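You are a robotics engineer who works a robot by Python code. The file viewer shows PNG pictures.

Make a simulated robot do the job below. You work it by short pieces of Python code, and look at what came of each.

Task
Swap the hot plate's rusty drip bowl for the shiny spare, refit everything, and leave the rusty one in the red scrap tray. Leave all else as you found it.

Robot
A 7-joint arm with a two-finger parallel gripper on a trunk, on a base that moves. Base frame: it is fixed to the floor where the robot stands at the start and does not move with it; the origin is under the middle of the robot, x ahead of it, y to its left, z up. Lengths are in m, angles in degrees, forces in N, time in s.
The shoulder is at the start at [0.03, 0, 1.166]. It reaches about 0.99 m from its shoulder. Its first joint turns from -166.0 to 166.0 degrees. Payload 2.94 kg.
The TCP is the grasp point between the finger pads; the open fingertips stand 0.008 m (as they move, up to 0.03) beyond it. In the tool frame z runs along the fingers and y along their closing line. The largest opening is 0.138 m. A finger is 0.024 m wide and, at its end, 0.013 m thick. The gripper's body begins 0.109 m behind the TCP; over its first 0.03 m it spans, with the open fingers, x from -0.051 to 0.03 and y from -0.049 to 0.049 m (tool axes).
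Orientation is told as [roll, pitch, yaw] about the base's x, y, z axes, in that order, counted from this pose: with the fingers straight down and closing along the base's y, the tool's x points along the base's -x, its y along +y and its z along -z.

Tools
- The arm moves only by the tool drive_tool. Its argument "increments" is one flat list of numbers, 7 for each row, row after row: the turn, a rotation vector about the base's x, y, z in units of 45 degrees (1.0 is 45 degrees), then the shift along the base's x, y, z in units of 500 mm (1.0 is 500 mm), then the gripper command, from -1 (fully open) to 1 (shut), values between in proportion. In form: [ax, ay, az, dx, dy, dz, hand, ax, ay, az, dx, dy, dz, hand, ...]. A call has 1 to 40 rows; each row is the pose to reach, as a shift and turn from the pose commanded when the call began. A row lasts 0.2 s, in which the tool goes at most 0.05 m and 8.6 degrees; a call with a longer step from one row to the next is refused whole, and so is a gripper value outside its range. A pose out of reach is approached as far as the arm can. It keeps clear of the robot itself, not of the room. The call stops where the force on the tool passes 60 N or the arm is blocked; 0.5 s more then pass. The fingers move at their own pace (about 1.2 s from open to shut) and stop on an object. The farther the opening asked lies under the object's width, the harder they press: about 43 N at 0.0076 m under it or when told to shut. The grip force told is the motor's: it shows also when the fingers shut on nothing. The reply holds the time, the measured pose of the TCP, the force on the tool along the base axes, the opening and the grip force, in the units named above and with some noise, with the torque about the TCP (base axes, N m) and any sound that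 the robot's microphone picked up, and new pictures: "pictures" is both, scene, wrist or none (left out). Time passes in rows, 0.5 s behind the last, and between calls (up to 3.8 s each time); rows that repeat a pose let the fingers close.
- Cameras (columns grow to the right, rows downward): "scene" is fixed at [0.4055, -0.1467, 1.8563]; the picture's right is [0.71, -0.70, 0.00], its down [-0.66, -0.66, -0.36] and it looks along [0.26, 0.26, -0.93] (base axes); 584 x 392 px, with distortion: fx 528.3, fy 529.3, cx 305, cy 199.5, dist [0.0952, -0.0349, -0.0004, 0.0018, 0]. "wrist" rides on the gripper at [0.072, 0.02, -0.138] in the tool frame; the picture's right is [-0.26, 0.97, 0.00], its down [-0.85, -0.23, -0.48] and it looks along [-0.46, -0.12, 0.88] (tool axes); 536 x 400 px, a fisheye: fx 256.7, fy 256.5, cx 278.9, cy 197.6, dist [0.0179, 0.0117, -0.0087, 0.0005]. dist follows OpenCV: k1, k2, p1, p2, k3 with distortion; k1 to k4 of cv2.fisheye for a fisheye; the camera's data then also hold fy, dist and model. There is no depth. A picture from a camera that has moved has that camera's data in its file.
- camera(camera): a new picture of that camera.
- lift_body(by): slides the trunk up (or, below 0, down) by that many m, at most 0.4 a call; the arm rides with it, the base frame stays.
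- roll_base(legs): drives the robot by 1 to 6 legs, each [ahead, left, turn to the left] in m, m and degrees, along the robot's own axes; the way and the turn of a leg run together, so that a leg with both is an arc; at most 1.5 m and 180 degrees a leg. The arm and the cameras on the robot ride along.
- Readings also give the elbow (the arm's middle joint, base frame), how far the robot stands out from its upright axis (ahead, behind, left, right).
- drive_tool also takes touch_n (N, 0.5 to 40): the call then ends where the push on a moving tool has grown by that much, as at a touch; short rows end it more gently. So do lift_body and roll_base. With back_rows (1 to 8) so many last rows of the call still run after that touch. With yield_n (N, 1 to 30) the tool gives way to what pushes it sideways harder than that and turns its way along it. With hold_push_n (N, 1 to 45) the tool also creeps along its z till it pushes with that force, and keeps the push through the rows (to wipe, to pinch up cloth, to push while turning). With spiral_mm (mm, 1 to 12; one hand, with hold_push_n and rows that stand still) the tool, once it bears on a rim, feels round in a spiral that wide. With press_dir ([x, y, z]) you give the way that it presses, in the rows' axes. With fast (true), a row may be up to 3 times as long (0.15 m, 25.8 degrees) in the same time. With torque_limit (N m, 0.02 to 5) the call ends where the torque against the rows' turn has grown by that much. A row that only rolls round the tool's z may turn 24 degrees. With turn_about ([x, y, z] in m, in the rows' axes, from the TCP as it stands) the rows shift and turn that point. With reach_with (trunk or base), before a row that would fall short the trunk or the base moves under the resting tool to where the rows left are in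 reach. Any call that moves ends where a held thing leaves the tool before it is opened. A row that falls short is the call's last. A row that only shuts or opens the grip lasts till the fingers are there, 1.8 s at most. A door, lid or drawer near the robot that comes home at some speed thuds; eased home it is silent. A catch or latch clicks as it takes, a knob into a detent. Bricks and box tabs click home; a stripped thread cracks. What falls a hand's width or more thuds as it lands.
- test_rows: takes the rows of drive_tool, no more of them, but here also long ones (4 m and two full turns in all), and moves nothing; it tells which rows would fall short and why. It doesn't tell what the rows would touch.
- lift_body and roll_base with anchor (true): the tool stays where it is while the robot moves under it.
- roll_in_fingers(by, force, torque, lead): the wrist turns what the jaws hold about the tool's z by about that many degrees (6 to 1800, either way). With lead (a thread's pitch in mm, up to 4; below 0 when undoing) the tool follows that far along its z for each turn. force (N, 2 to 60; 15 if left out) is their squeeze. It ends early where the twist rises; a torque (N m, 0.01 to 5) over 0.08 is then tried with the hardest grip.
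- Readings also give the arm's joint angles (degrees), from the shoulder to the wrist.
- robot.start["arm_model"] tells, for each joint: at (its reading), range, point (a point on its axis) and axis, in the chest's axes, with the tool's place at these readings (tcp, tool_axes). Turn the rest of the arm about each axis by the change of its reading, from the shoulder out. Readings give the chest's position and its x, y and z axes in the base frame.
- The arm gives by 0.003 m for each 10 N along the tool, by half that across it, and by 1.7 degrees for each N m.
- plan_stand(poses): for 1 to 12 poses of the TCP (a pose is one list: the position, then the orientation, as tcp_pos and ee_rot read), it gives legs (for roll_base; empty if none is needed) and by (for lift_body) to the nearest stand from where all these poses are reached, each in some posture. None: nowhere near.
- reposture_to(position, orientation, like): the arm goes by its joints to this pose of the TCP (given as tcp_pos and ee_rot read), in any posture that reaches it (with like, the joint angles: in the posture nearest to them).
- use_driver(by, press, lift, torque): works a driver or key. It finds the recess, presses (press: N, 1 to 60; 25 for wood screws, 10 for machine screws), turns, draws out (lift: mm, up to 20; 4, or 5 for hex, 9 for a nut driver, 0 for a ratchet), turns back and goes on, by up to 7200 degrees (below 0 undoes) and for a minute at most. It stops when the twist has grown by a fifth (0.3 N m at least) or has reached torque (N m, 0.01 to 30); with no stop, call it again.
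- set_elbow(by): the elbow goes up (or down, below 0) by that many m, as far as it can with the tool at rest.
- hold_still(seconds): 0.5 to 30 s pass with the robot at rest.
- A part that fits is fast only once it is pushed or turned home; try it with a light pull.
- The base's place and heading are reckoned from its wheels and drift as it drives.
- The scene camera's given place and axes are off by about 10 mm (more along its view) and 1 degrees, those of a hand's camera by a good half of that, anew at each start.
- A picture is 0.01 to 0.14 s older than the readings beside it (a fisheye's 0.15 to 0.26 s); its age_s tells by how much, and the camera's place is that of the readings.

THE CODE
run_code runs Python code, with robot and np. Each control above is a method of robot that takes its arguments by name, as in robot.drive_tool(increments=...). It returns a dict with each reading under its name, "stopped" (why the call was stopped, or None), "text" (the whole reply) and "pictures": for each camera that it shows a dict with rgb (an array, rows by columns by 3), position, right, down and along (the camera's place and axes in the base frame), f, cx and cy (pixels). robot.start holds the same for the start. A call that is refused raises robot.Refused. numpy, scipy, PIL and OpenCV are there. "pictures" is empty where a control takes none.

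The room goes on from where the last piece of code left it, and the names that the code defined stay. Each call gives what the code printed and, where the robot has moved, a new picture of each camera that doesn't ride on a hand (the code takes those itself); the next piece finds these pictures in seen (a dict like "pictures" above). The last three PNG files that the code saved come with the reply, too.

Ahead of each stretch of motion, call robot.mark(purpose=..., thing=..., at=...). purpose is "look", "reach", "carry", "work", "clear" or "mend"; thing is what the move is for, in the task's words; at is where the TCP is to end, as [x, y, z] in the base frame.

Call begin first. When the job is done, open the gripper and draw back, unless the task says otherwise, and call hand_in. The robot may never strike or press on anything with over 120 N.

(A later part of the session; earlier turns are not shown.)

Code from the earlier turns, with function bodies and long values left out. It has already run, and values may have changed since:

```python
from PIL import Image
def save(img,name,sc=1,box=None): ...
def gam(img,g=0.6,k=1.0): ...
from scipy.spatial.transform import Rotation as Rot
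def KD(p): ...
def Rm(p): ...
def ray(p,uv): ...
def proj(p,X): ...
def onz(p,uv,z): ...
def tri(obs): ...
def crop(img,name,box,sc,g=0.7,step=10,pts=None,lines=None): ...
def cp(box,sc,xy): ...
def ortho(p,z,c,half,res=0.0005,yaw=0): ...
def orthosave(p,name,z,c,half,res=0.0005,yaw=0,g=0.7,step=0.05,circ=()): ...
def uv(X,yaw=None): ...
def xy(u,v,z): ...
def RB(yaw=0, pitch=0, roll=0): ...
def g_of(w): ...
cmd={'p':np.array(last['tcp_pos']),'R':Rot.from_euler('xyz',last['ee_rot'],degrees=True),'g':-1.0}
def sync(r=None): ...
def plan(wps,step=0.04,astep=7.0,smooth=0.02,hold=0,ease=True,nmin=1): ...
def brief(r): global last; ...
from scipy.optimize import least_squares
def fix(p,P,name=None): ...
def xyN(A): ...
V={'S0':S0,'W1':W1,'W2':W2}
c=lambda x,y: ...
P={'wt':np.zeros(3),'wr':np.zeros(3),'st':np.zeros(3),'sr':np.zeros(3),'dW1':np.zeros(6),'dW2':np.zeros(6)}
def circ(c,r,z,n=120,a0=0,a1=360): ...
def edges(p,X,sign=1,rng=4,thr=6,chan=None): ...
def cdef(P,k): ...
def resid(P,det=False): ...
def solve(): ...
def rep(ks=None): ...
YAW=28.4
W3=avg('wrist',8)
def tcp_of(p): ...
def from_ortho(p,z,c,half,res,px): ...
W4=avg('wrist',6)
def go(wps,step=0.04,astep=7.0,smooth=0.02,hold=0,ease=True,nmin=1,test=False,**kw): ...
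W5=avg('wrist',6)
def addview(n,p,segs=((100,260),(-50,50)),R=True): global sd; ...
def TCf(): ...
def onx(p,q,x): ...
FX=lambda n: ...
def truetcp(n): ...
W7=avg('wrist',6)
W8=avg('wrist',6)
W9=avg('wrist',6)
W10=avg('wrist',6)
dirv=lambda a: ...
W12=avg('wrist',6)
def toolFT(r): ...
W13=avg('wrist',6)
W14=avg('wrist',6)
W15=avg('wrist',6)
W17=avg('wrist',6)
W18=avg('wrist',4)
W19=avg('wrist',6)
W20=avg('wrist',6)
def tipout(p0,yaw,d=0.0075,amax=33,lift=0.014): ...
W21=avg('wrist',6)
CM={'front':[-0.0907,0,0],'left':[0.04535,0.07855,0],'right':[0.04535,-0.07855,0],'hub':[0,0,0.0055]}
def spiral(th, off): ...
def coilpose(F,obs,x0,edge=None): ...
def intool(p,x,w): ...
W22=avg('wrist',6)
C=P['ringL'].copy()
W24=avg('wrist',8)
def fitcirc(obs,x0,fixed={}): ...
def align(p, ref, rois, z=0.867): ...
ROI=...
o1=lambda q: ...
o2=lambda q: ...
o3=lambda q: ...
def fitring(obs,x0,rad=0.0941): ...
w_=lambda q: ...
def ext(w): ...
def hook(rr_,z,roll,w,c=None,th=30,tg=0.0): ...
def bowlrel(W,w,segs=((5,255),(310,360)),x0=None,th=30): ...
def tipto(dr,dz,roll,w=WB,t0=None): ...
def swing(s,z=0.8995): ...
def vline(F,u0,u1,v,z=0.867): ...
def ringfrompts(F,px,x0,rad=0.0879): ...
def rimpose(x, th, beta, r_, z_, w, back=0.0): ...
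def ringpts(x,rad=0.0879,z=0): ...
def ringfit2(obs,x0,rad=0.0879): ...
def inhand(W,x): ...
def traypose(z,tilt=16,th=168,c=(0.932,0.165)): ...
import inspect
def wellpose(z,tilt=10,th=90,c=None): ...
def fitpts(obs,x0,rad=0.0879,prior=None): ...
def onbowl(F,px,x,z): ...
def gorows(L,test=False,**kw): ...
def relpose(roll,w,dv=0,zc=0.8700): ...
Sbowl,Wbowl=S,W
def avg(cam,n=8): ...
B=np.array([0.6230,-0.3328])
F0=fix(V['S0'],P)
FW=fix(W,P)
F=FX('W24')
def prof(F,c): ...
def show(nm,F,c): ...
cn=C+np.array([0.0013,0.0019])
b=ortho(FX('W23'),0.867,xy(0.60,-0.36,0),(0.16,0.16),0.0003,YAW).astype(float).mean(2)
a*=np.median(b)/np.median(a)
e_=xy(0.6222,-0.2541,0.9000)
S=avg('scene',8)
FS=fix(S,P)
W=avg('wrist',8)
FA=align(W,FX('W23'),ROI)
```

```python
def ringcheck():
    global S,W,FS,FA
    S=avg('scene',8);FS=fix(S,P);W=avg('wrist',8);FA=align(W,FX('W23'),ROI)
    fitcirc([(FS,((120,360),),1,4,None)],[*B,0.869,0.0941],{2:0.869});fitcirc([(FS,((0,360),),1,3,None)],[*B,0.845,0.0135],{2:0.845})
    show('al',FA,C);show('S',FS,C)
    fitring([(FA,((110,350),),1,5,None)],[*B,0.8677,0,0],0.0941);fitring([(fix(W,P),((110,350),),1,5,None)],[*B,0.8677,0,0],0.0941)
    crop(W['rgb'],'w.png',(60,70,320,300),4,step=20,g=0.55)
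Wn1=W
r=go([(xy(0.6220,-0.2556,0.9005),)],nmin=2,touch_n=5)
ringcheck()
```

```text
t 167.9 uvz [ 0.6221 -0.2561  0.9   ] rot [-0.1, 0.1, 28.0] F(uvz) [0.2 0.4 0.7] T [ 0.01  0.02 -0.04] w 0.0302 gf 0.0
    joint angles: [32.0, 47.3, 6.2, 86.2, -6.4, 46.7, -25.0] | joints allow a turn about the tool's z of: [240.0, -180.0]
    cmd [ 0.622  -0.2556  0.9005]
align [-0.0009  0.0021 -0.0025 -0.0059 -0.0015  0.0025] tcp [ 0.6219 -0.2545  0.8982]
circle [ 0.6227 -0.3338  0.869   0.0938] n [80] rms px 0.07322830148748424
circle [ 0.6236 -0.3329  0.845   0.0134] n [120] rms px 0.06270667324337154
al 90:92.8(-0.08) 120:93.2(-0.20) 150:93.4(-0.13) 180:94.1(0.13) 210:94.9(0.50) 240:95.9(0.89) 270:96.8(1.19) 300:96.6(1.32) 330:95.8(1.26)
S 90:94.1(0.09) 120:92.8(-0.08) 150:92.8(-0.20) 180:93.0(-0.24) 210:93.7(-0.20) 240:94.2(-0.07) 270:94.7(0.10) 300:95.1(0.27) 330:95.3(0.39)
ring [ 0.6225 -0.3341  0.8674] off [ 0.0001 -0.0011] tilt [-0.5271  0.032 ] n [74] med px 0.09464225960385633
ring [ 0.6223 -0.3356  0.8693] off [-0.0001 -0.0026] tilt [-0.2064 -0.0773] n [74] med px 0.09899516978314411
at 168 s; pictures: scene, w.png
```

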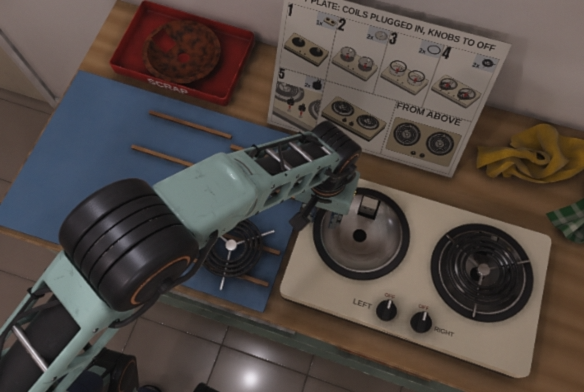

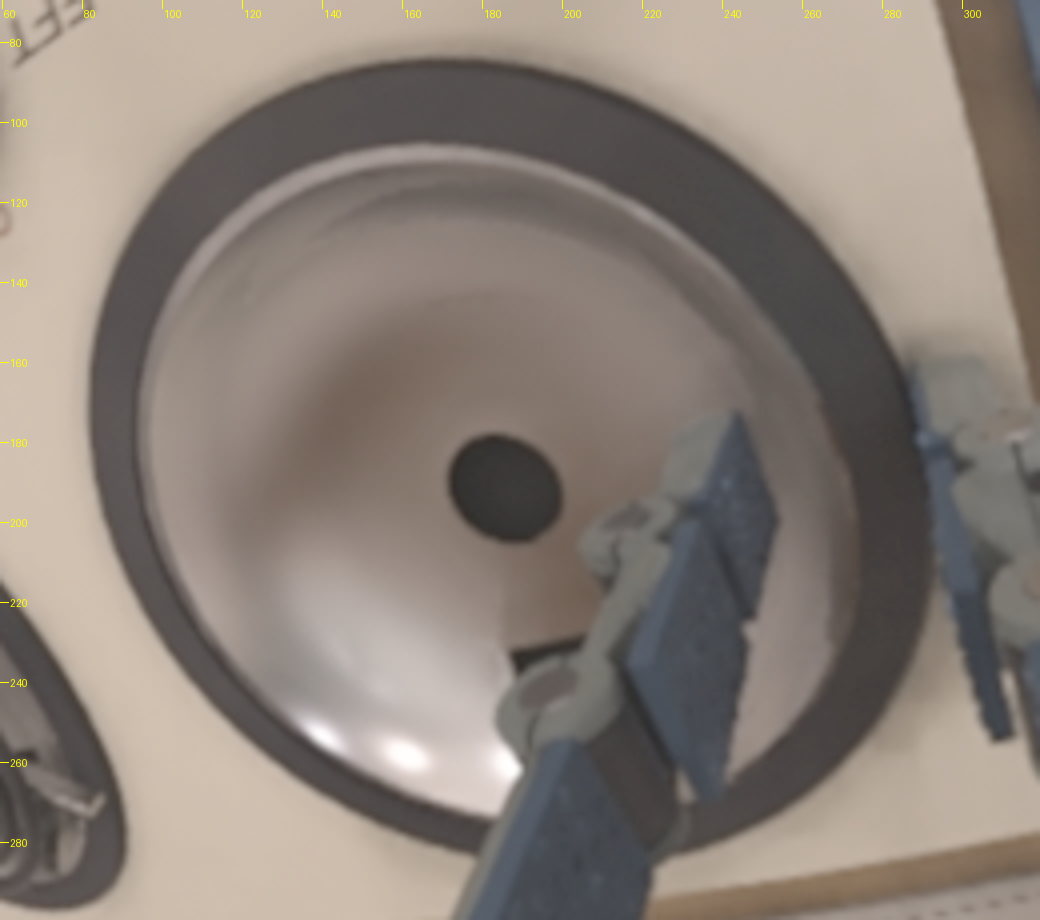

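```python
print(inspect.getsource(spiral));print(CM)
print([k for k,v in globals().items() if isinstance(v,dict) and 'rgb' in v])
for n in V: 
    if n!='S0': print(n,uv(tcp_of(V[n])[0])[0],tcp_of(V[n])[1].round(1))
print({k:P[k] for k in('hub','zh','za','zb','zm')})
print(np.round([(a,np.linalg.norm(spiral([a],0)[0][:2])) for a in range(0,360,60)],4))
```

```text
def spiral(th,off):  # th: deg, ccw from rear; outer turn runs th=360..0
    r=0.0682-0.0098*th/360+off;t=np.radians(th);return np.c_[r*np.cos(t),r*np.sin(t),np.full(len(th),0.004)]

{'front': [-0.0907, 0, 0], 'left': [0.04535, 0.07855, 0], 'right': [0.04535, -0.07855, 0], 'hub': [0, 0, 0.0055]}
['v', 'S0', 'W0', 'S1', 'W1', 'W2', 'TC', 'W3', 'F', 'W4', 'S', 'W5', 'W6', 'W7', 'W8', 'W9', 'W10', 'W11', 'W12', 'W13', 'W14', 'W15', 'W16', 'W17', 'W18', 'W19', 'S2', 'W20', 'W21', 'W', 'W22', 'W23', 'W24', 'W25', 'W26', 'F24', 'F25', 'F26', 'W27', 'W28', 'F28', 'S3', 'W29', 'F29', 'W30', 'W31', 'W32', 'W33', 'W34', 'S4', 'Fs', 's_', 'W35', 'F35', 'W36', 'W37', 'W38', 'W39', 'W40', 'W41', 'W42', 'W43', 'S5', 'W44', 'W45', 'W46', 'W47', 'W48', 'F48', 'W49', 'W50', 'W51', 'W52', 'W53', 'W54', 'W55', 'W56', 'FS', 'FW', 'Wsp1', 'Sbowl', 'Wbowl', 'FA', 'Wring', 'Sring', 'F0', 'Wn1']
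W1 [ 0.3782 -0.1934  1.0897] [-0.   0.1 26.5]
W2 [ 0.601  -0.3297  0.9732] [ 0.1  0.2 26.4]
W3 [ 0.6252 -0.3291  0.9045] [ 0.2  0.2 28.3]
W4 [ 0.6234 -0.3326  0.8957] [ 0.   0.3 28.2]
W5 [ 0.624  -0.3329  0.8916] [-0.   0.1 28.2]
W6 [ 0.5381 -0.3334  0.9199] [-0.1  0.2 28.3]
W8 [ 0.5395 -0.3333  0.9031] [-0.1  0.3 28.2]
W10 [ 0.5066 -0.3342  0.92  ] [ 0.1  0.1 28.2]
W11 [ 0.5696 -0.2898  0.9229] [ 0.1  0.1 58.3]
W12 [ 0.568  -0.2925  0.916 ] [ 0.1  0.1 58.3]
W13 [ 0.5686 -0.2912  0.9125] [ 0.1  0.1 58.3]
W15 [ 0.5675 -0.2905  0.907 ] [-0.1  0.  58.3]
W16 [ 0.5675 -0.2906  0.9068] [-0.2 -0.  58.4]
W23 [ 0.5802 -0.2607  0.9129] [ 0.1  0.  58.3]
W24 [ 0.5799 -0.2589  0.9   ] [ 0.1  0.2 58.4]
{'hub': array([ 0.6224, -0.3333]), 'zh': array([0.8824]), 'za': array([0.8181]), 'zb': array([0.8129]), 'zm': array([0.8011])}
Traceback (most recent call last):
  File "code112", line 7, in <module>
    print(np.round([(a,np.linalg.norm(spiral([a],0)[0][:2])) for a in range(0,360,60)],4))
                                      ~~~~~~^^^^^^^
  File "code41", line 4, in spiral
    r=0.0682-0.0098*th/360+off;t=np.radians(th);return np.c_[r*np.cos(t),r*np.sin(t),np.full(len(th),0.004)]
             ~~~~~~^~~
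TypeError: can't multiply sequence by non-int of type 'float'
at 168 s; pictures: none, as the robot has not moved
```

```python
orthosave(FX('W6'),'o.png',0.881,xy(*C,0),(0.1,0.1),0.0002,yaw=YAW,step=0.01,g=0.5)
crop(W15['rgb'],'w0.png',(130,70,370,300),4.5,step=20,g=0.5)
ims=[Image.fromarray(gam(w['rgb'],0.6)) for w in(W17,W18,W19,W20,W21,W22)]
M=Image.new('RGB',(536*3,800))
for i,im in enumerate(ims): M.paste(im,(536*(i%3),400*(i//3)))
M.save('w.png')
for w in(W17,W18,W19,W20,W21,W22): print(uv(tcp_of(w)[0])[0],tcp_of(w)[1].round(1))
```

```text
[ 0.5641 -0.29    0.9421] [ 0.3  0.  58.4]
[ 0.501  -0.0591  0.8656] [ 0.2  0.1 58.3]
[ 0.5014 -0.0576  0.8539] [-0.2 -0.1 58.1]
[ 0.5003 -0.0569  0.8703] [ 0.2  0.1 58.2]
[ 0.5048 -0.0551  0.8691] [ 0.3 32.7 58.3]
[ 0.5168 -0.0455  0.8641] [-8.8 54.6 51.2]
at 168 s; pictures: o.png, w0.png, w.png
```

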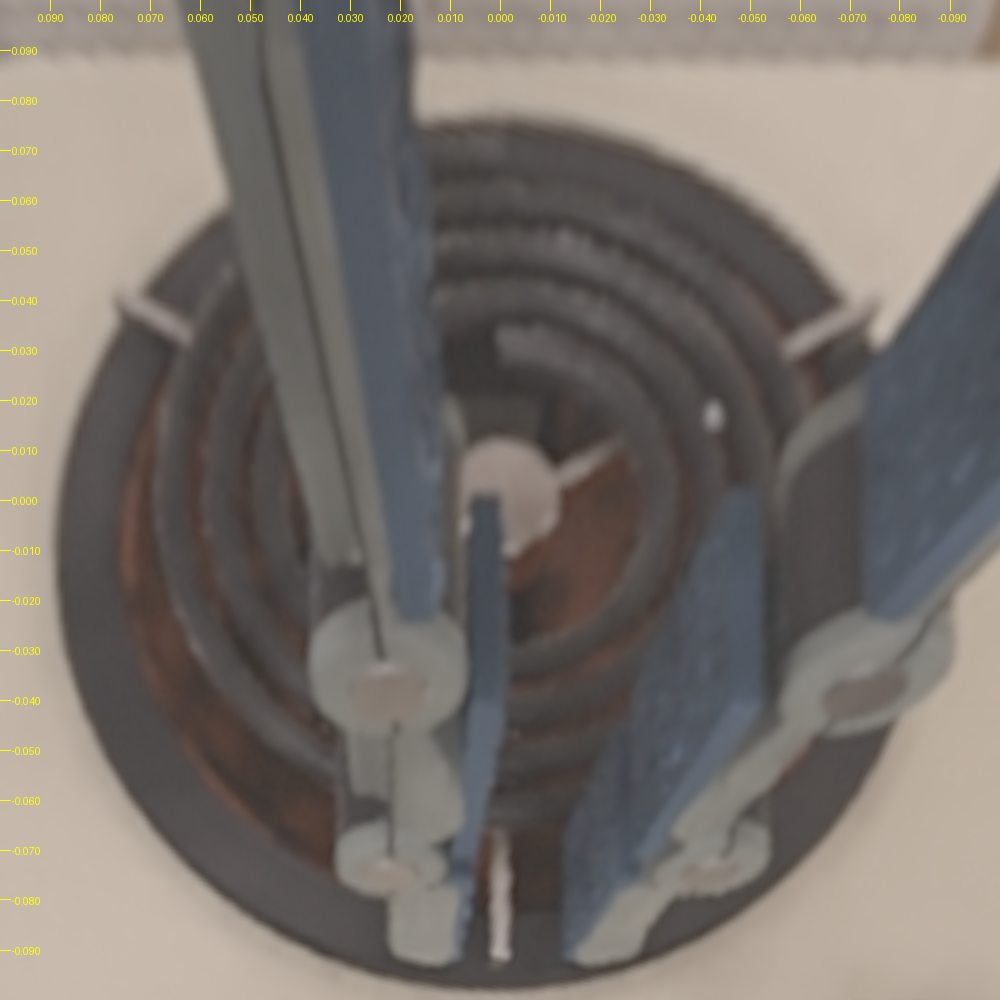

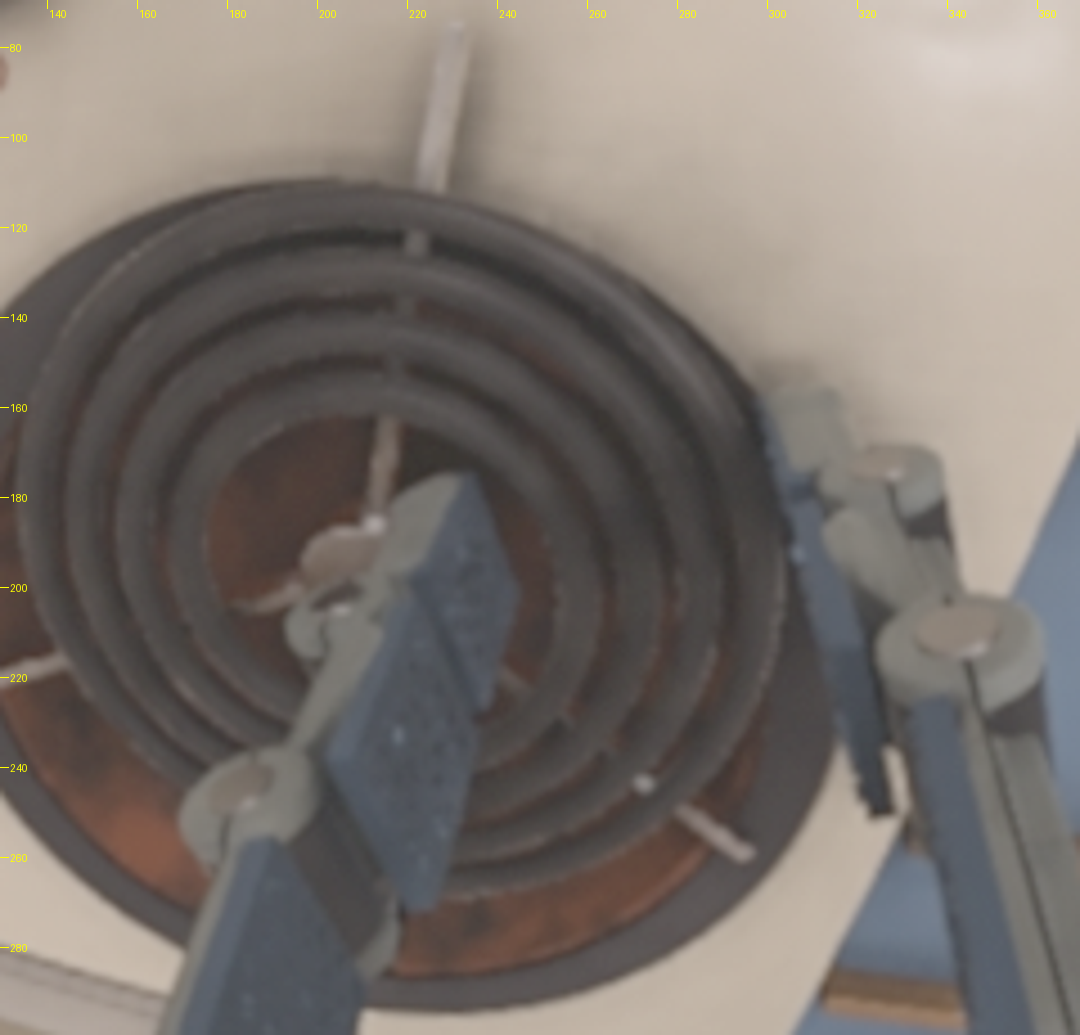

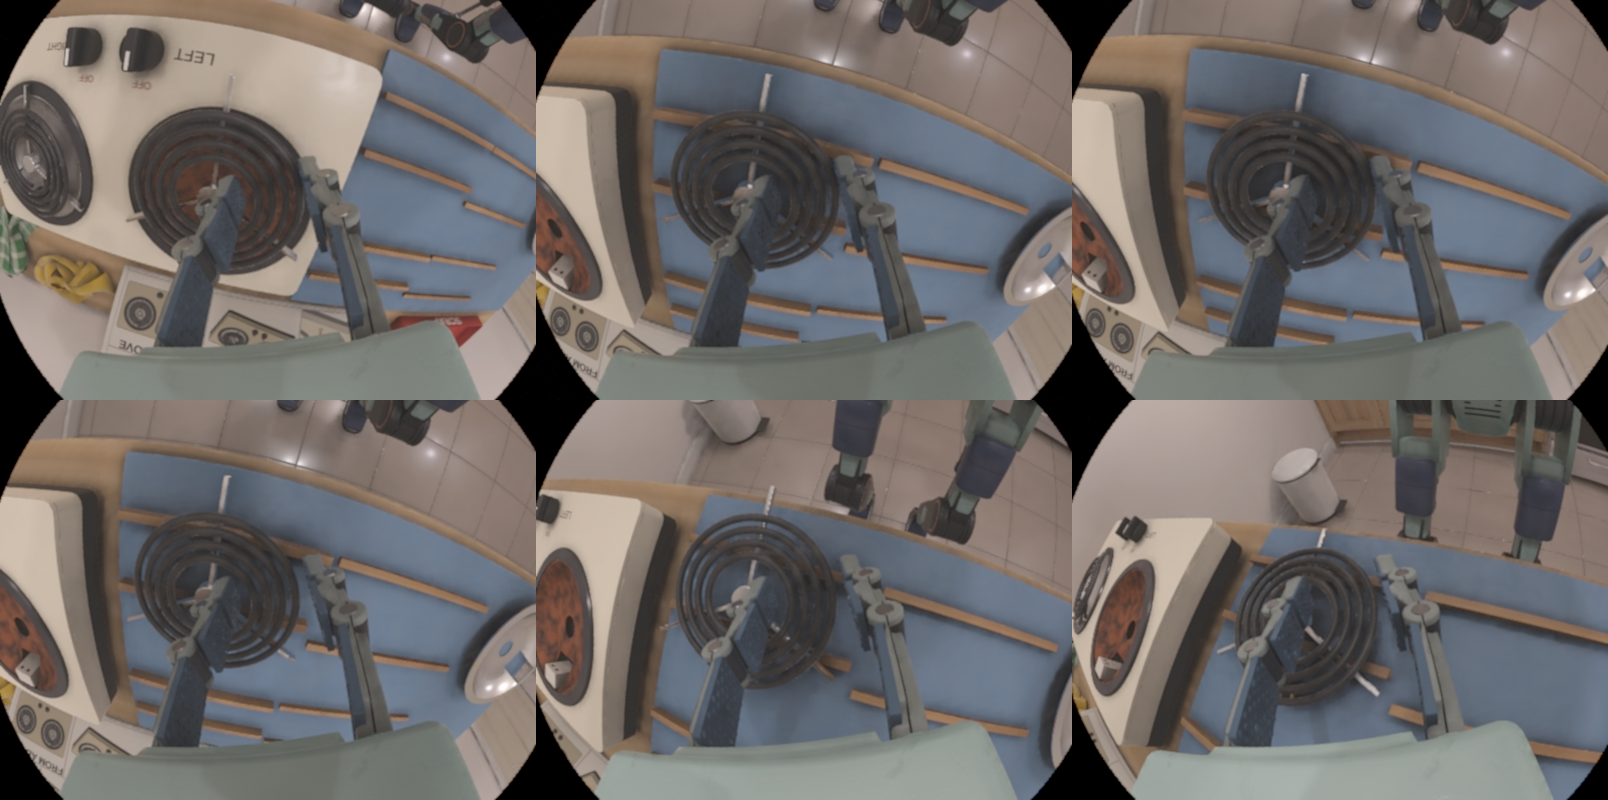

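```python
def mont(ws,name,box,sc,cols,g=0.55):
    ims=[Image.fromarray(gam(w['rgb'],g)).crop(box).resize((int((box[2]-box[0])*sc),int((box[3]-box[1])*sc)),Image.BICUBIC) for w in ws]
    M=Image.new('RGB',(ims[0].width*cols,ims[0].height*(-(-len(ims)//cols))))
    for i,im in enumerate(ims): M.paste(im,(im.width*(i%cols),im.height*(i//cols)))
    M.save(name)
    for w in ws:
        if w['model']=='fisheye': print(uv(tcp_of(w)[0])[0],tcp_of(w)[1].round(1))
mont([W7,W8,W9,W10],'w.png',(170,130,370,300),3.5,2)
mont([W3,W4,W5,W12,W13,W14],'w0.png',(110,60,430,310),2.3,2)
```

```text
[ 0.5395 -0.3334  0.9032] [-0.1  0.3 28.3]
[ 0.5395 -0.3333  0.9031] [-0.1  0.3 28.2]
[ 0.5104 -0.334   0.9034] [ 0.1  0.4 28.2]
[ 0.5066 -0.3342  0.92  ] [ 0.1  0.1 28.2]
[ 0.6252 -0.3291  0.9045] [ 0.2  0.2 28.3]
[ 0.6234 -0.3326  0.8957] [ 0.   0.3 28.2]
[ 0.624  -0.3329  0.8916] [-0.   0.1 28.2]
[ 0.568  -0.2925  0.916 ] [ 0.1  0.1 58.3]
[ 0.5686 -0.2912  0.9125] [ 0.1  0.1 58.3]
[ 0.5663 -0.2903  0.9094] [ 0.2  0.1 58.4]
at 168 s; pictures: w.png, w0.png
```

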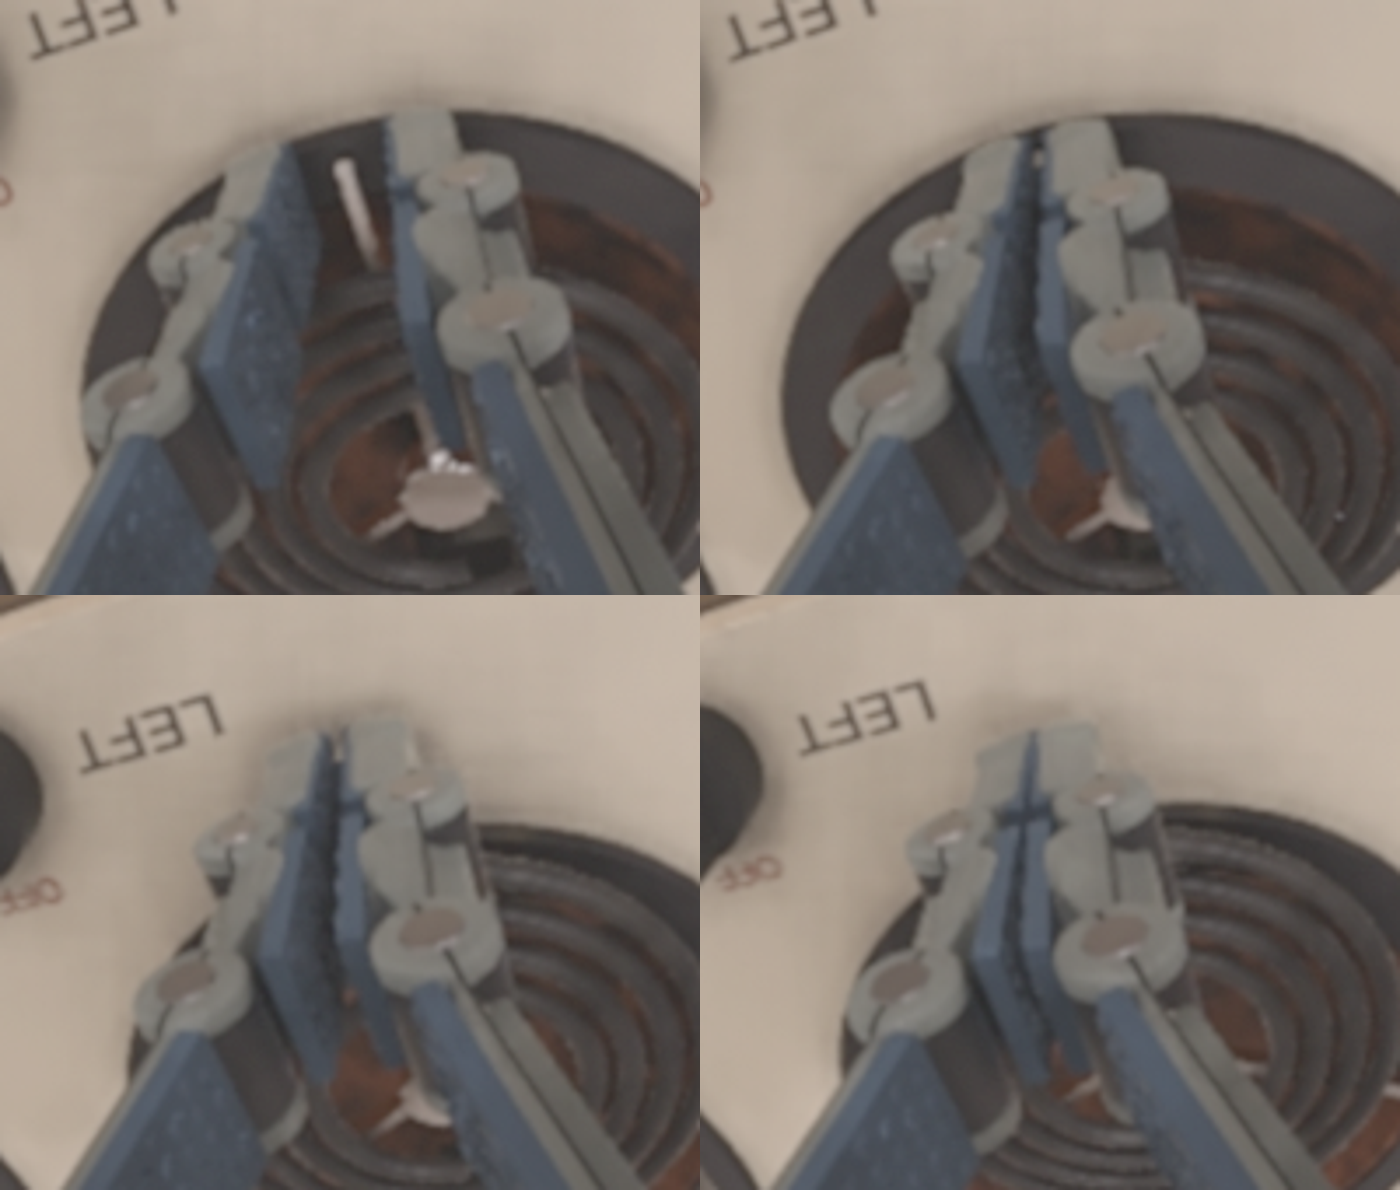

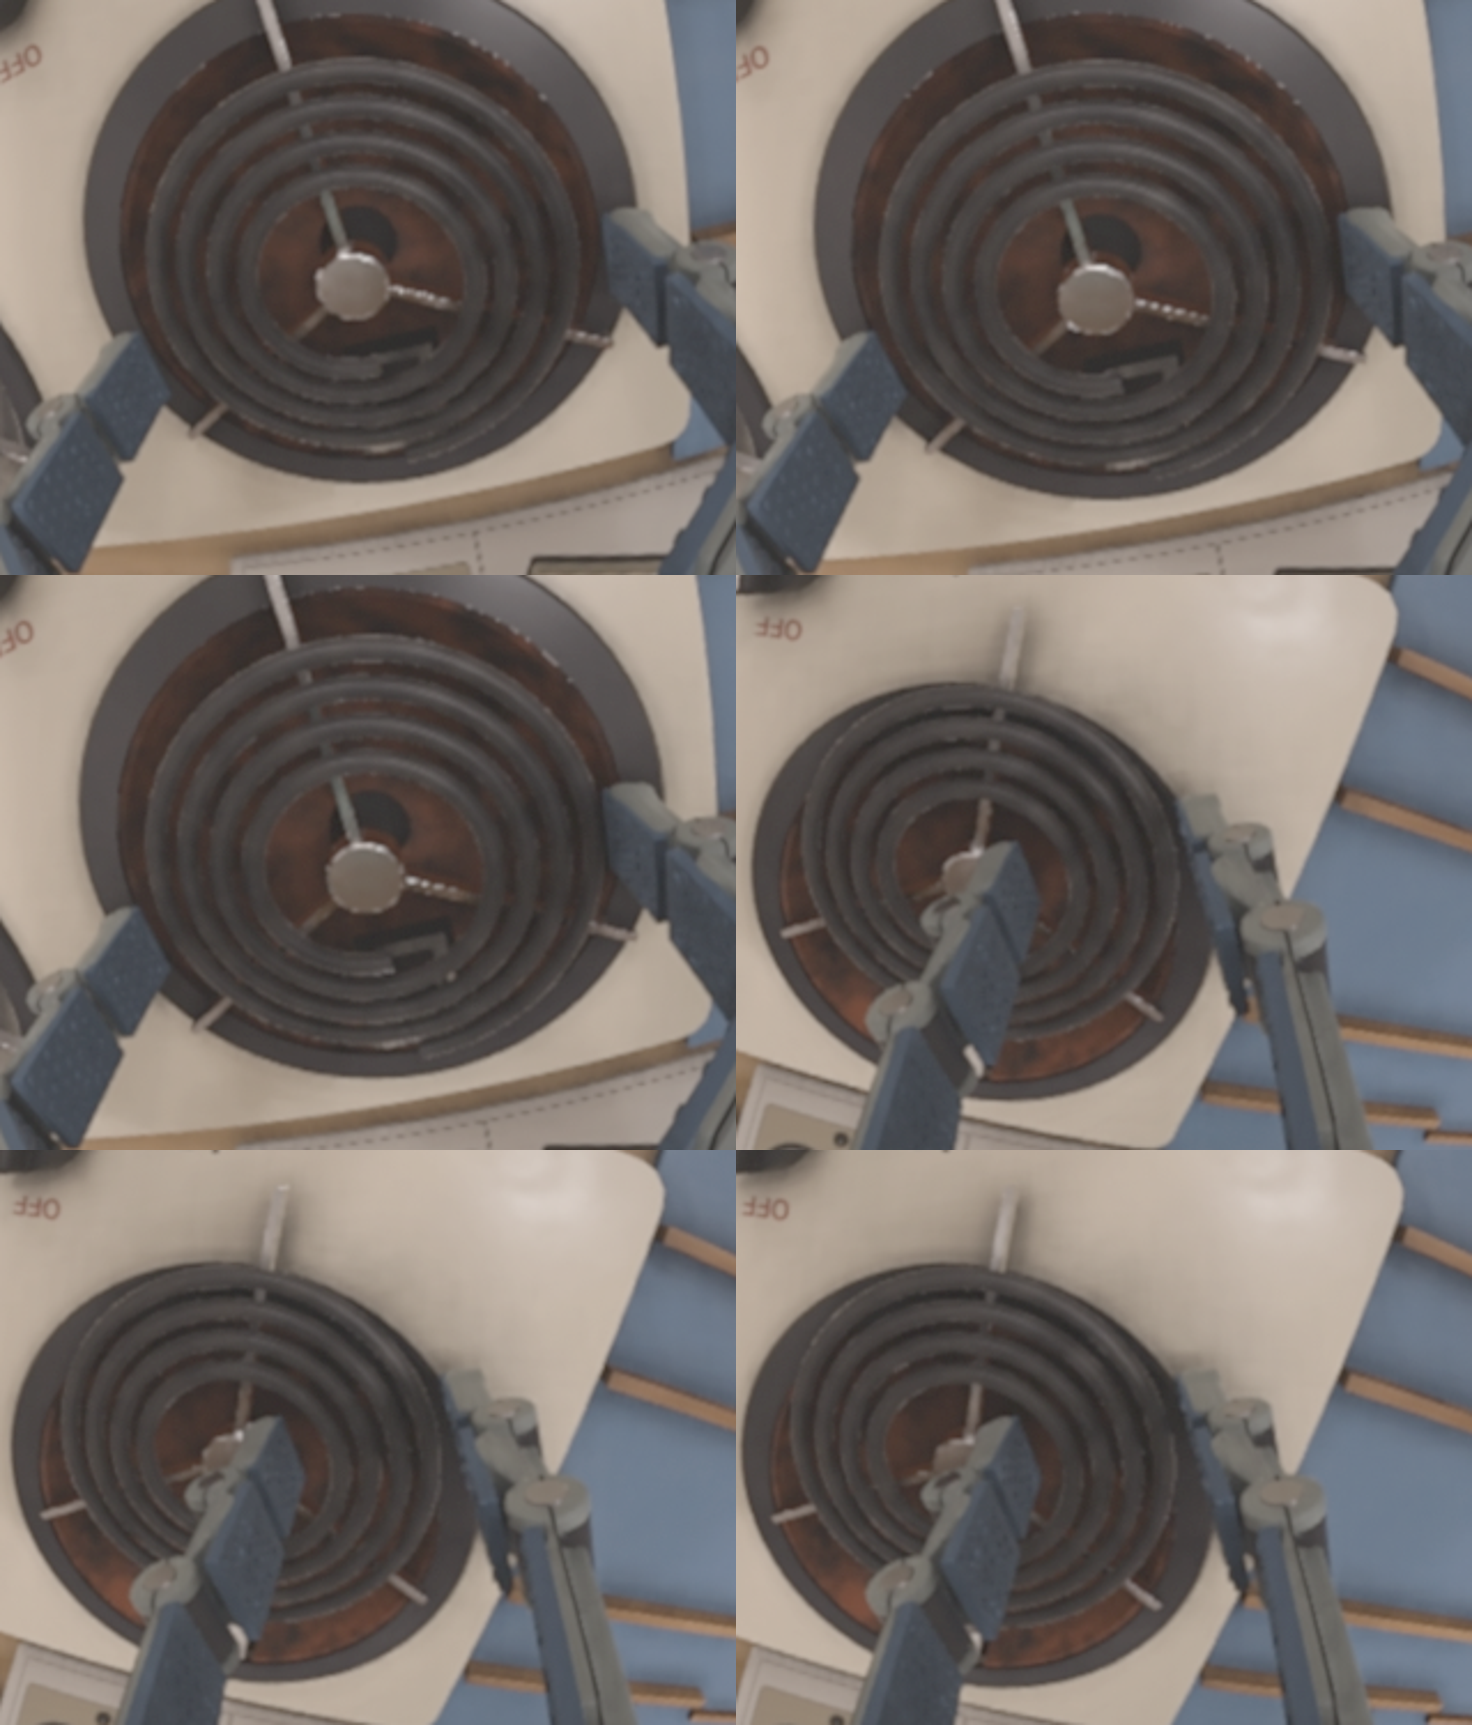

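```python
xc=np.array([0.527,-0.098,0.824,0,0,np.radians(7)])
def chordpose(xc,t=0.023,w=0.133,dz=0.0):
    Rc=Rot.from_euler('z',YAW,degrees=True)*Rot.from_rotvec(xc[3:])
    return (xyN(xc[:3])[0]+Rc.apply([t+0.012,0,ext(w)+0.0003+dz]),Rc)
pre=chordpose(xc,dz=0.03)
robot.mark(purpose='reach',thing='left coil',at=chordpose(xc)[0].tolist())
wp=[(cmd['p']+xy(0,0.003,0.008),),(cmd['p']+xy(-0.003,0.02,0.03),None,g_of(0.04)),(pre[0]+xy(0.005,-0.012,0.05),pre[1],g_of(0.12)),(pre[0],pre[1],-1)]
go(wp,test=True)
r=go(wp,step=0.03,smooth=0.012)
S=avg('scene',6);FS=fix(S,P);W=avg('wrist',8);FW=fix(W,P);print(uv(tcp_of(W)[0]))
def coilX(x,M): return xyN(Rot.from_rotvec(x[3:]).apply(M)+x[:3])
def coilshow(W,F,x,name='w.png',box=(110,40,430,310),sc=3.5,extra=[]):
    crop(W['rgb'],name,box,sc,step=20,g=0.55,pts=proj(F,coilX(x,list(CM.values()))),lines=[proj(F,coilX(x,spiral(np.linspace(0,359,100),0.0036)))]+extra)
coilshow(W,FW,xc)
```

```text
8 every row is in reach
t 170.3 uvz [ 0.5629 -0.0941  0.8662] rot [0.1, -0.2, 35.3] F(uvz) [ 0.  -0.4 -0.1] T [-0.02  0.01  0.02] w 0.1379 gf 0.1
    joint angles: [19.3, 38.4, 6.9, 113.1, -8.5, 28.8, -15.2] | joints allow a turn about the tool's z of: [250.0, -200.0]
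    cmd [ 0.5617 -0.0937  0.8657]
[[ 0.5633 -0.0946  0.8662]]
at 170 s; pictures: scene, w.png
```

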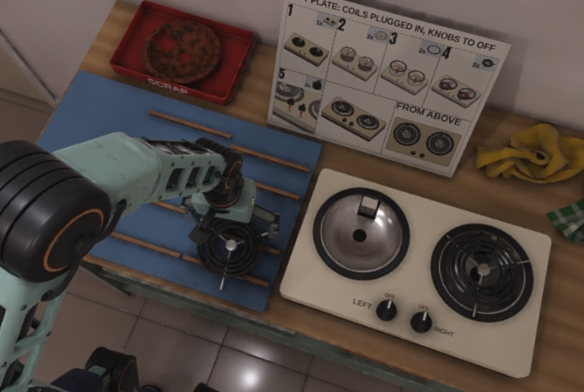

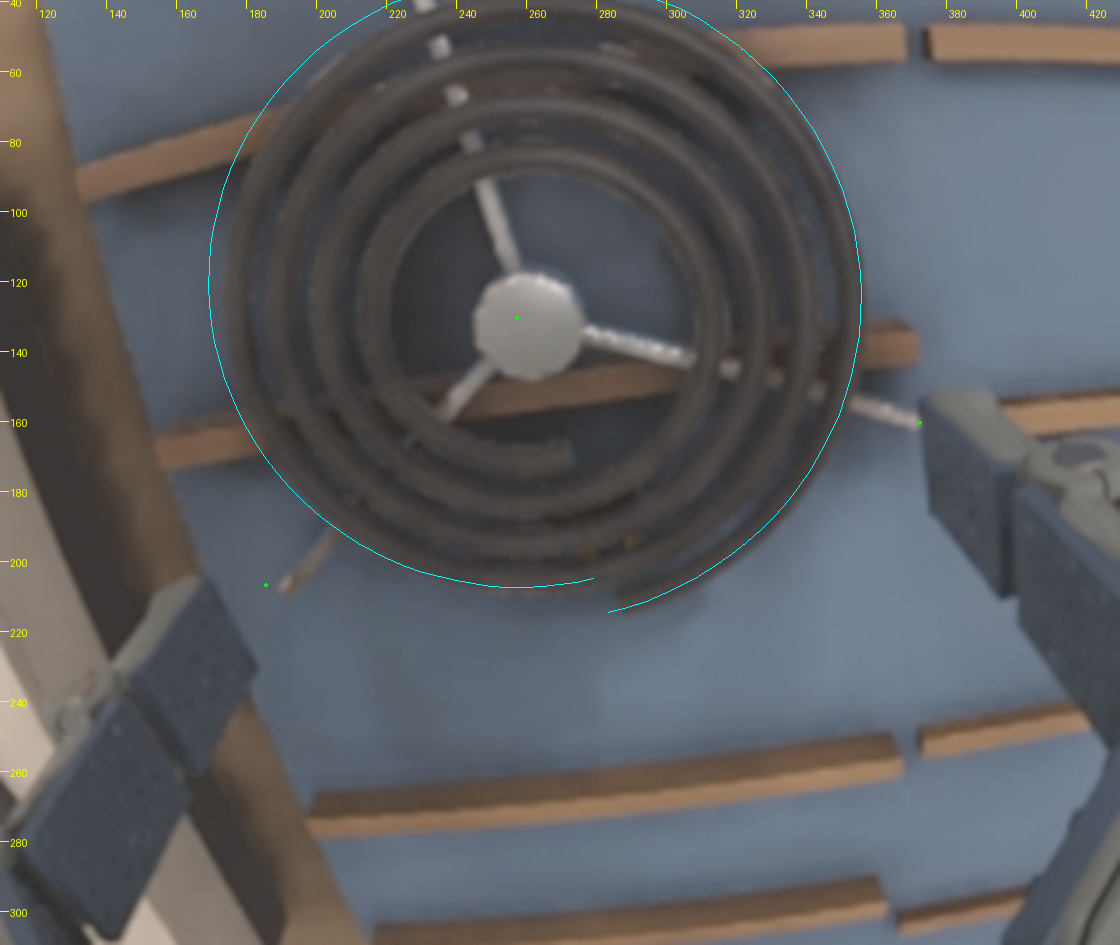

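```python
Wc1=W
crop(W['rgb'],'w.png',(160,0,390,230),5,step=10,g=0.55)
crop(W24['rgb'],'w0.png',(350,55,510,235),6,step=10,g=0.55)
crop(Sbowl['rgb'],'s.png',(185,200,285,300),9,step=10,g=0.55)
```

```text
at 170 s; pictures: w.png, w0.png, s.png
```

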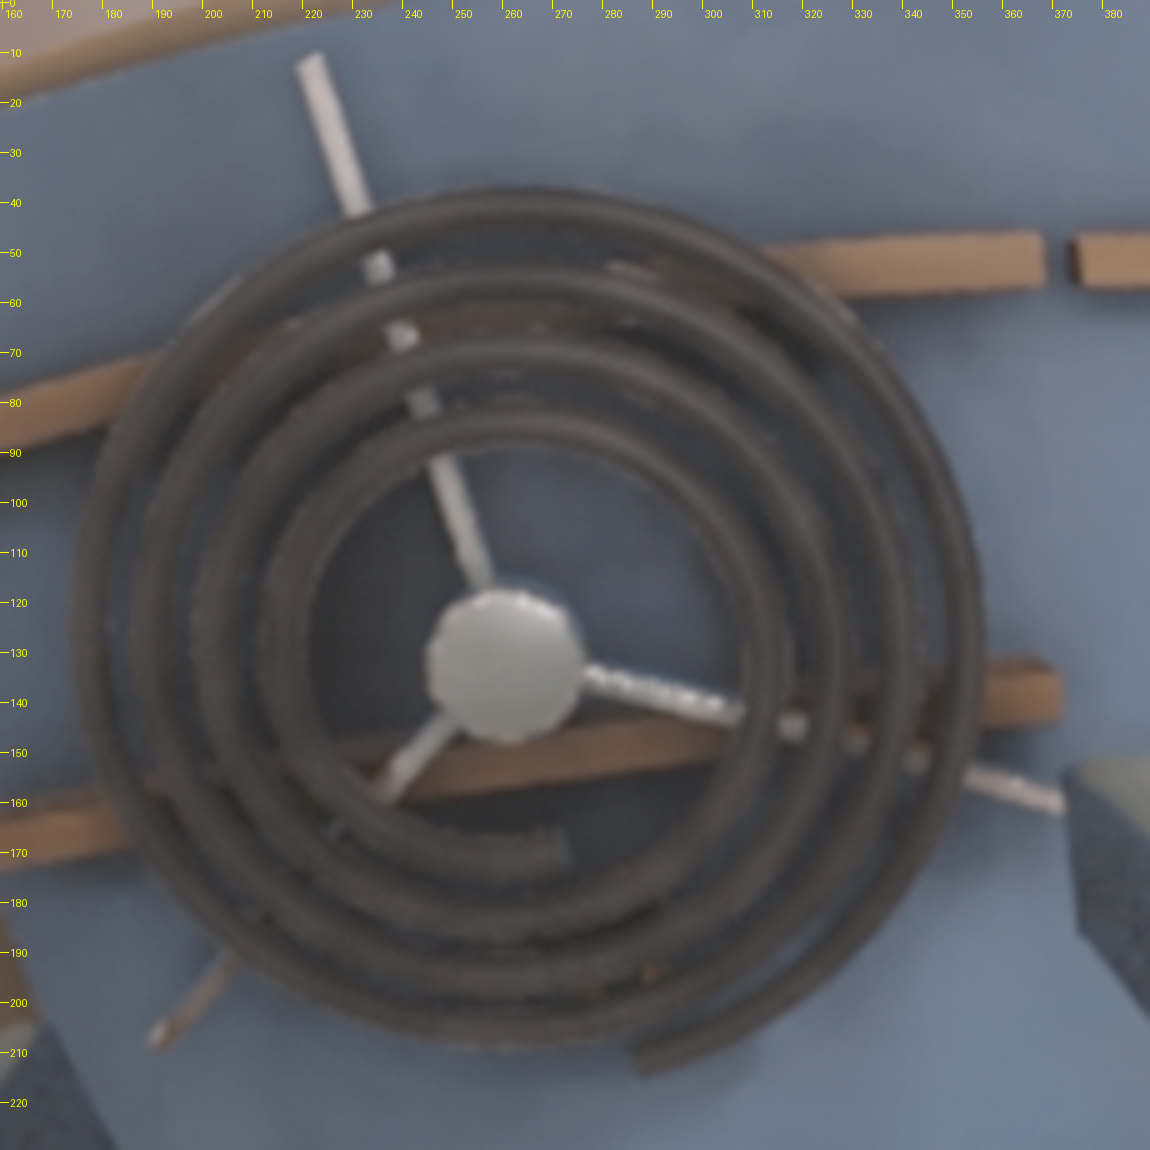

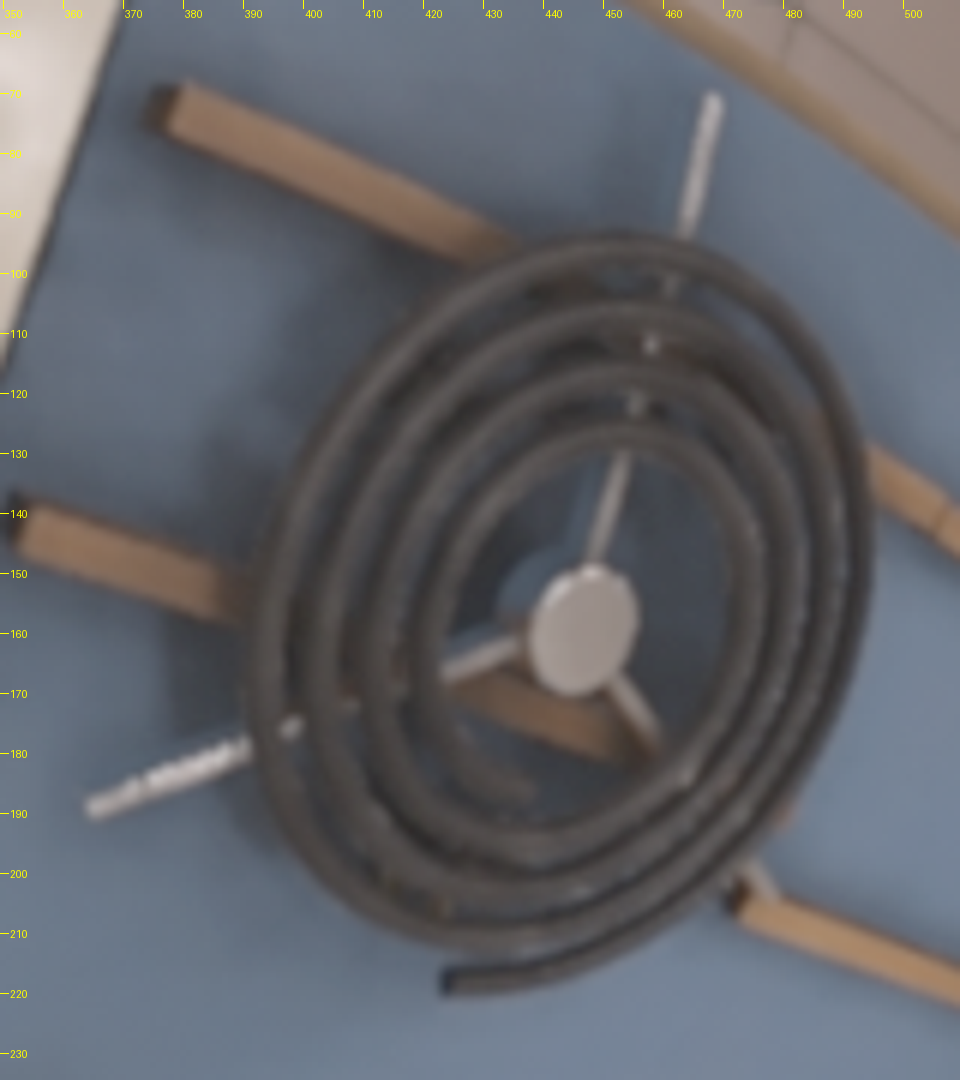

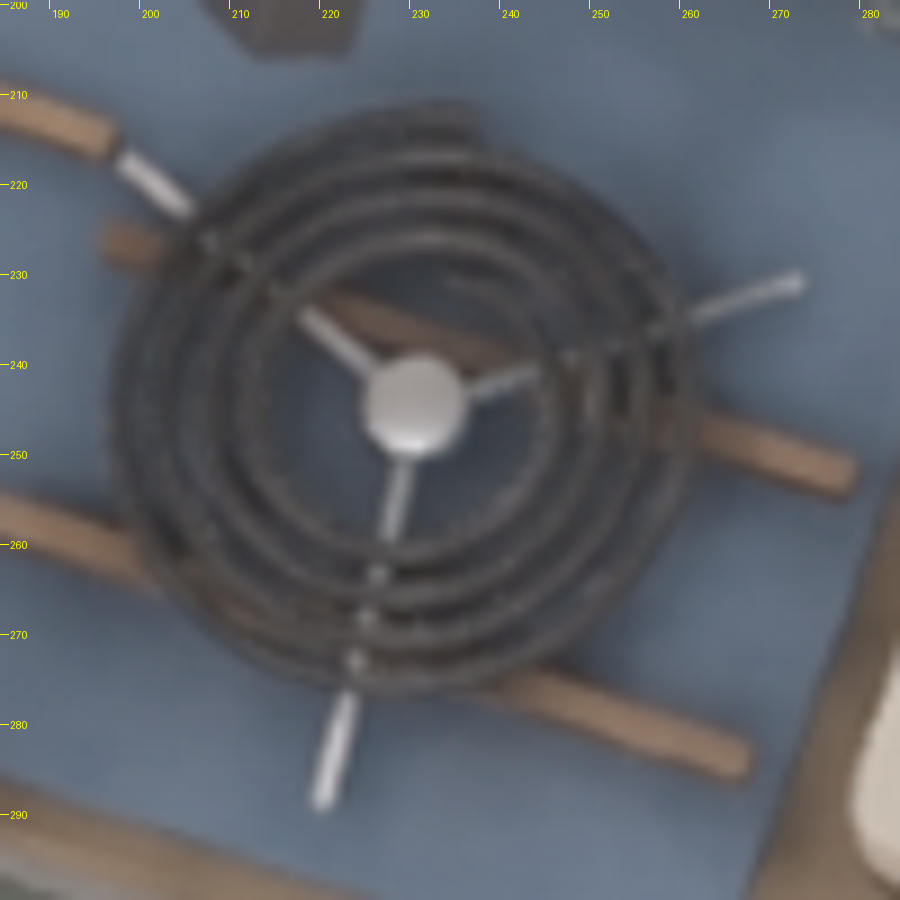

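```python
o1={'front':cp((160,0),5,(309,58)),'right':cp((160,0),5,(152,1043)),'hub':cp((160,0),5,(505,666))}
o2={'front':cp((350,55),6,(714,94)),'right':cp((350,55),6,(86,810)),'hub':cp((350,55),6,(583,630))}
o3={'front':cp((185,200),9,(321,810)),'right':cp((185,200),9,(804,281)),'left':cp((185,200),9,(121,157)),'hub':cp((185,200),9,(416,404))}
def coilfit(obs,x0,edge=None,prior=None):
    E=None
    def f(x):
        r=[(proj(F,coilX(x,[CM[k]]))[0]-q)/sg for F,o,sg in obs for k,q in o.items()]
        if E is not None:
            Q=proj(obs[0][0],coilX(x,spiral(np.linspace(0,359,3000),0.0036)));i=np.clip(np.linalg.norm(E[:,None]-Q[None],axis=2).argmin(1),1,len(Q)-2)
            t=Q[i+1]-Q[i-1];t/=np.linalg.norm(t,axis=1,keepdims=True);e=E-Q[i];r.append((e[:,0]*t[:,1]-e[:,1]*t[:,0])/1.5)
        if prior: r.append(prior(x))
        return np.concatenate(r)
    s=least_squares(f,x0,x_scale=[.01]*3+[.1]*3,loss='soft_l1')
    if edge:
        for rng in(3,1.5):
            E=edges(obs[0][0],coilX(s.x,spiral(np.linspace(*edge,60),0.0036)),1,rng,3);s=least_squares(f,s.x,x_scale=[.01]*3+[.1]*3,loss='soft_l1')
    print('coil',s.x[:3],np.degrees(s.x[3:]),'rms',np.sqrt(np.mean(s.fun**2)),'sd',np.sqrt(np.diag(np.linalg.pinv(s.jac.T@s.jac))));return s.x
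xa=coilfit([(FW,o1,0.7)],xc,(10,345))
xb=coilfit([(FW,o1,0.7),(FX('W24'),o2,1.5),(fix(Sbowl,P),o3,0.7)],xc,(10,345))
xd=coilfit([(FX('W24'),o2,0.7)],xc,(10,345))
for k in('front','right','hub'):
    X,e=tri([(FW,o1[k]),(FX('W24'),o2[k]),(fix(Sbowl,P),o3[k])]);print(k,uv(X),np.round(e,4))
for x in(xa,xb,xd): print(uv(coilX(x,list(CM.values()))))
coilshow(W,FW,xb,box=(160,0,390,230),sc=4.5)
```

```text
coil [ 0.53   -0.0968  0.8184] [-3.657   2.9375  7.7927] rms 0.5041243163412579 sd [0.0003 0.0003 0.0007 0.0168 0.0209 0.0051]
coil [ 0.5289 -0.0959  0.8236] [0.2438 0.6476 8.0528] rms 0.7344345662877588 sd [0.0004 0.0003 0.0009 0.0134 0.0148 0.0048]
coil [ 0.5281 -0.0945  0.8248] [0.3677 0.6418 8.1707] rms 0.39572837762832413 sd [0.0003 0.0009 0.0011 0.0123 0.0128 0.0113]
front [[ 0.4393 -0.1084  0.8268]] [0.0018 0.0012 0.0007]
right [[ 0.5839 -0.1665  0.8246]] [0.0007 0.0004 0.0004]
hub [[ 0.5282 -0.0958  0.8311]] [0.0005 0.0006 0.0004]
[[ 0.4403 -0.1089  0.8234]
 [ 0.5641 -0.013   0.8111]
 [ 0.5856 -0.1684  0.8206]
 [ 0.5303 -0.0964  0.8238]]
[[ 0.4391 -0.1086  0.8246]
 [ 0.5628 -0.0117  0.8235]
 [ 0.5848 -0.1673  0.8227]
 [ 0.529  -0.0959  0.8291]]
[[ 0.4384 -0.1074  0.8257]
 [ 0.5619 -0.0103  0.8248]
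 [ 0.5842 -0.1658  0.8237]
 [ 0.5282 -0.0945  0.8303]]
at 170 s; pictures: w.png
```

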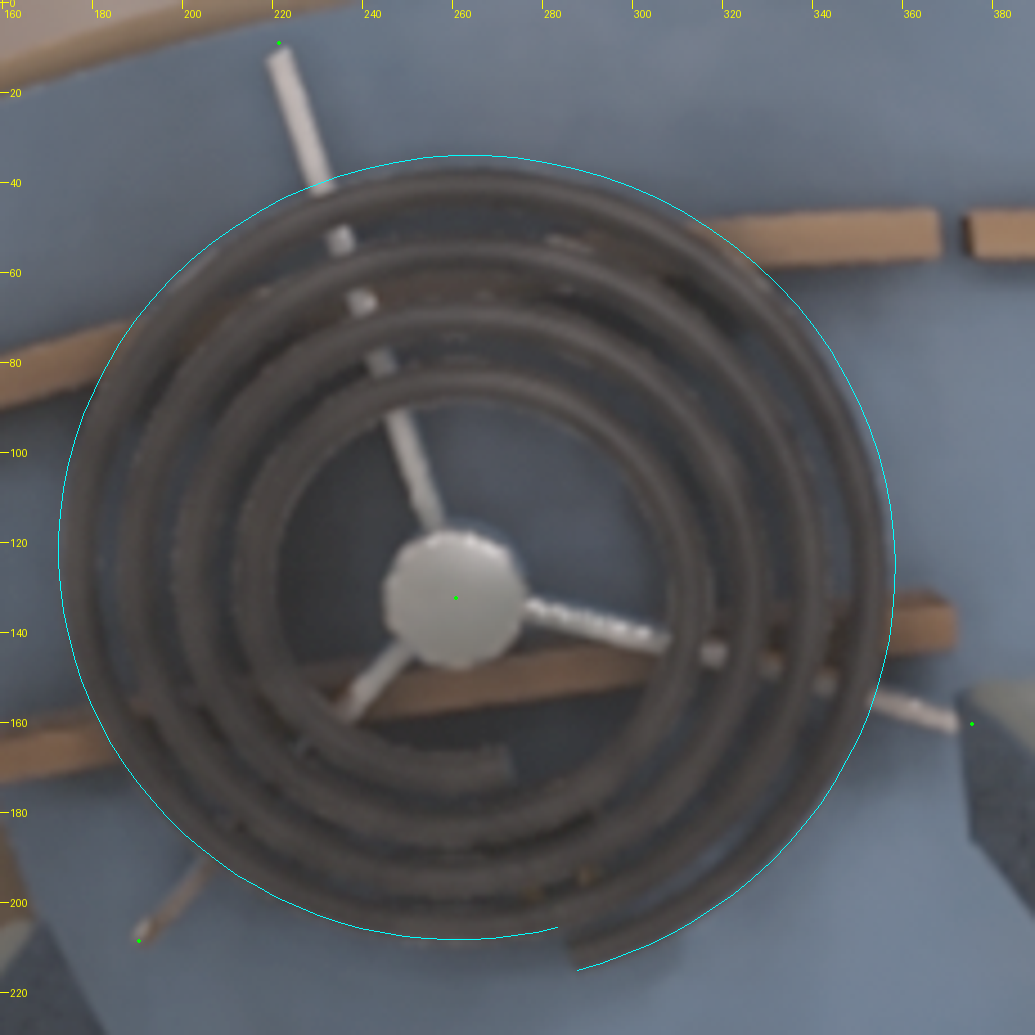

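```python
xc=np.array([0.5287,-0.0958,0.8233,0,0,np.radians(8)])
gp=chordpose(xc);print(uv(gp[0]))
r=go([(gp[0]+[0,0,0.012],gp[1]),gp],step=0.005,smooth=0,touch_n=2.5)
W=avg('wrist',8);FW=fix(W,P);print(uv(tcp_of(W)[0]));Wc2=W
def fingers(W,F,w):
    t,e=tcp_of(W);Rh=Rot.from_euler('xyz',e,degrees=True)
    return [proj(F,t+Rh.apply([[a,s*(w/2+b),-ext(w)] for a,b in((-.012,0),(.012,0),(.012,.013),(-.012,.013),(-.012,0))])) for s in(-1,1)]
coilshow(W,FW,xc,box=(120,0,420,260),sc=3.7,extra=fingers(W,FW,0.138))
```

```text
[[ 0.5634 -0.0909  0.835 ]]
t 172.7 uvz [ 0.5644 -0.0901  0.8372] rot [0.1, -0.2, 36.3] F(uvz) [0.  0.7 1. ] T [-0.07 -0.05 -0.02] w 0.1379 gf 0.2
    joint angles: [18.3, 42.5, 6.2, 112.3, -9.3, 25.6, -15.1] | joints allow a turn about the tool's z of: [250.0, -200.0] | stopped in row 8: the force on the tool changed by as much as was asked; the commanded pose now lies on the row's line, as far along as the tool got
    cmd [ 0.5634 -0.0909  0.8372]
[[ 0.5651 -0.0896  0.8368]]
at 173 s; pictures: scene, w.png
```

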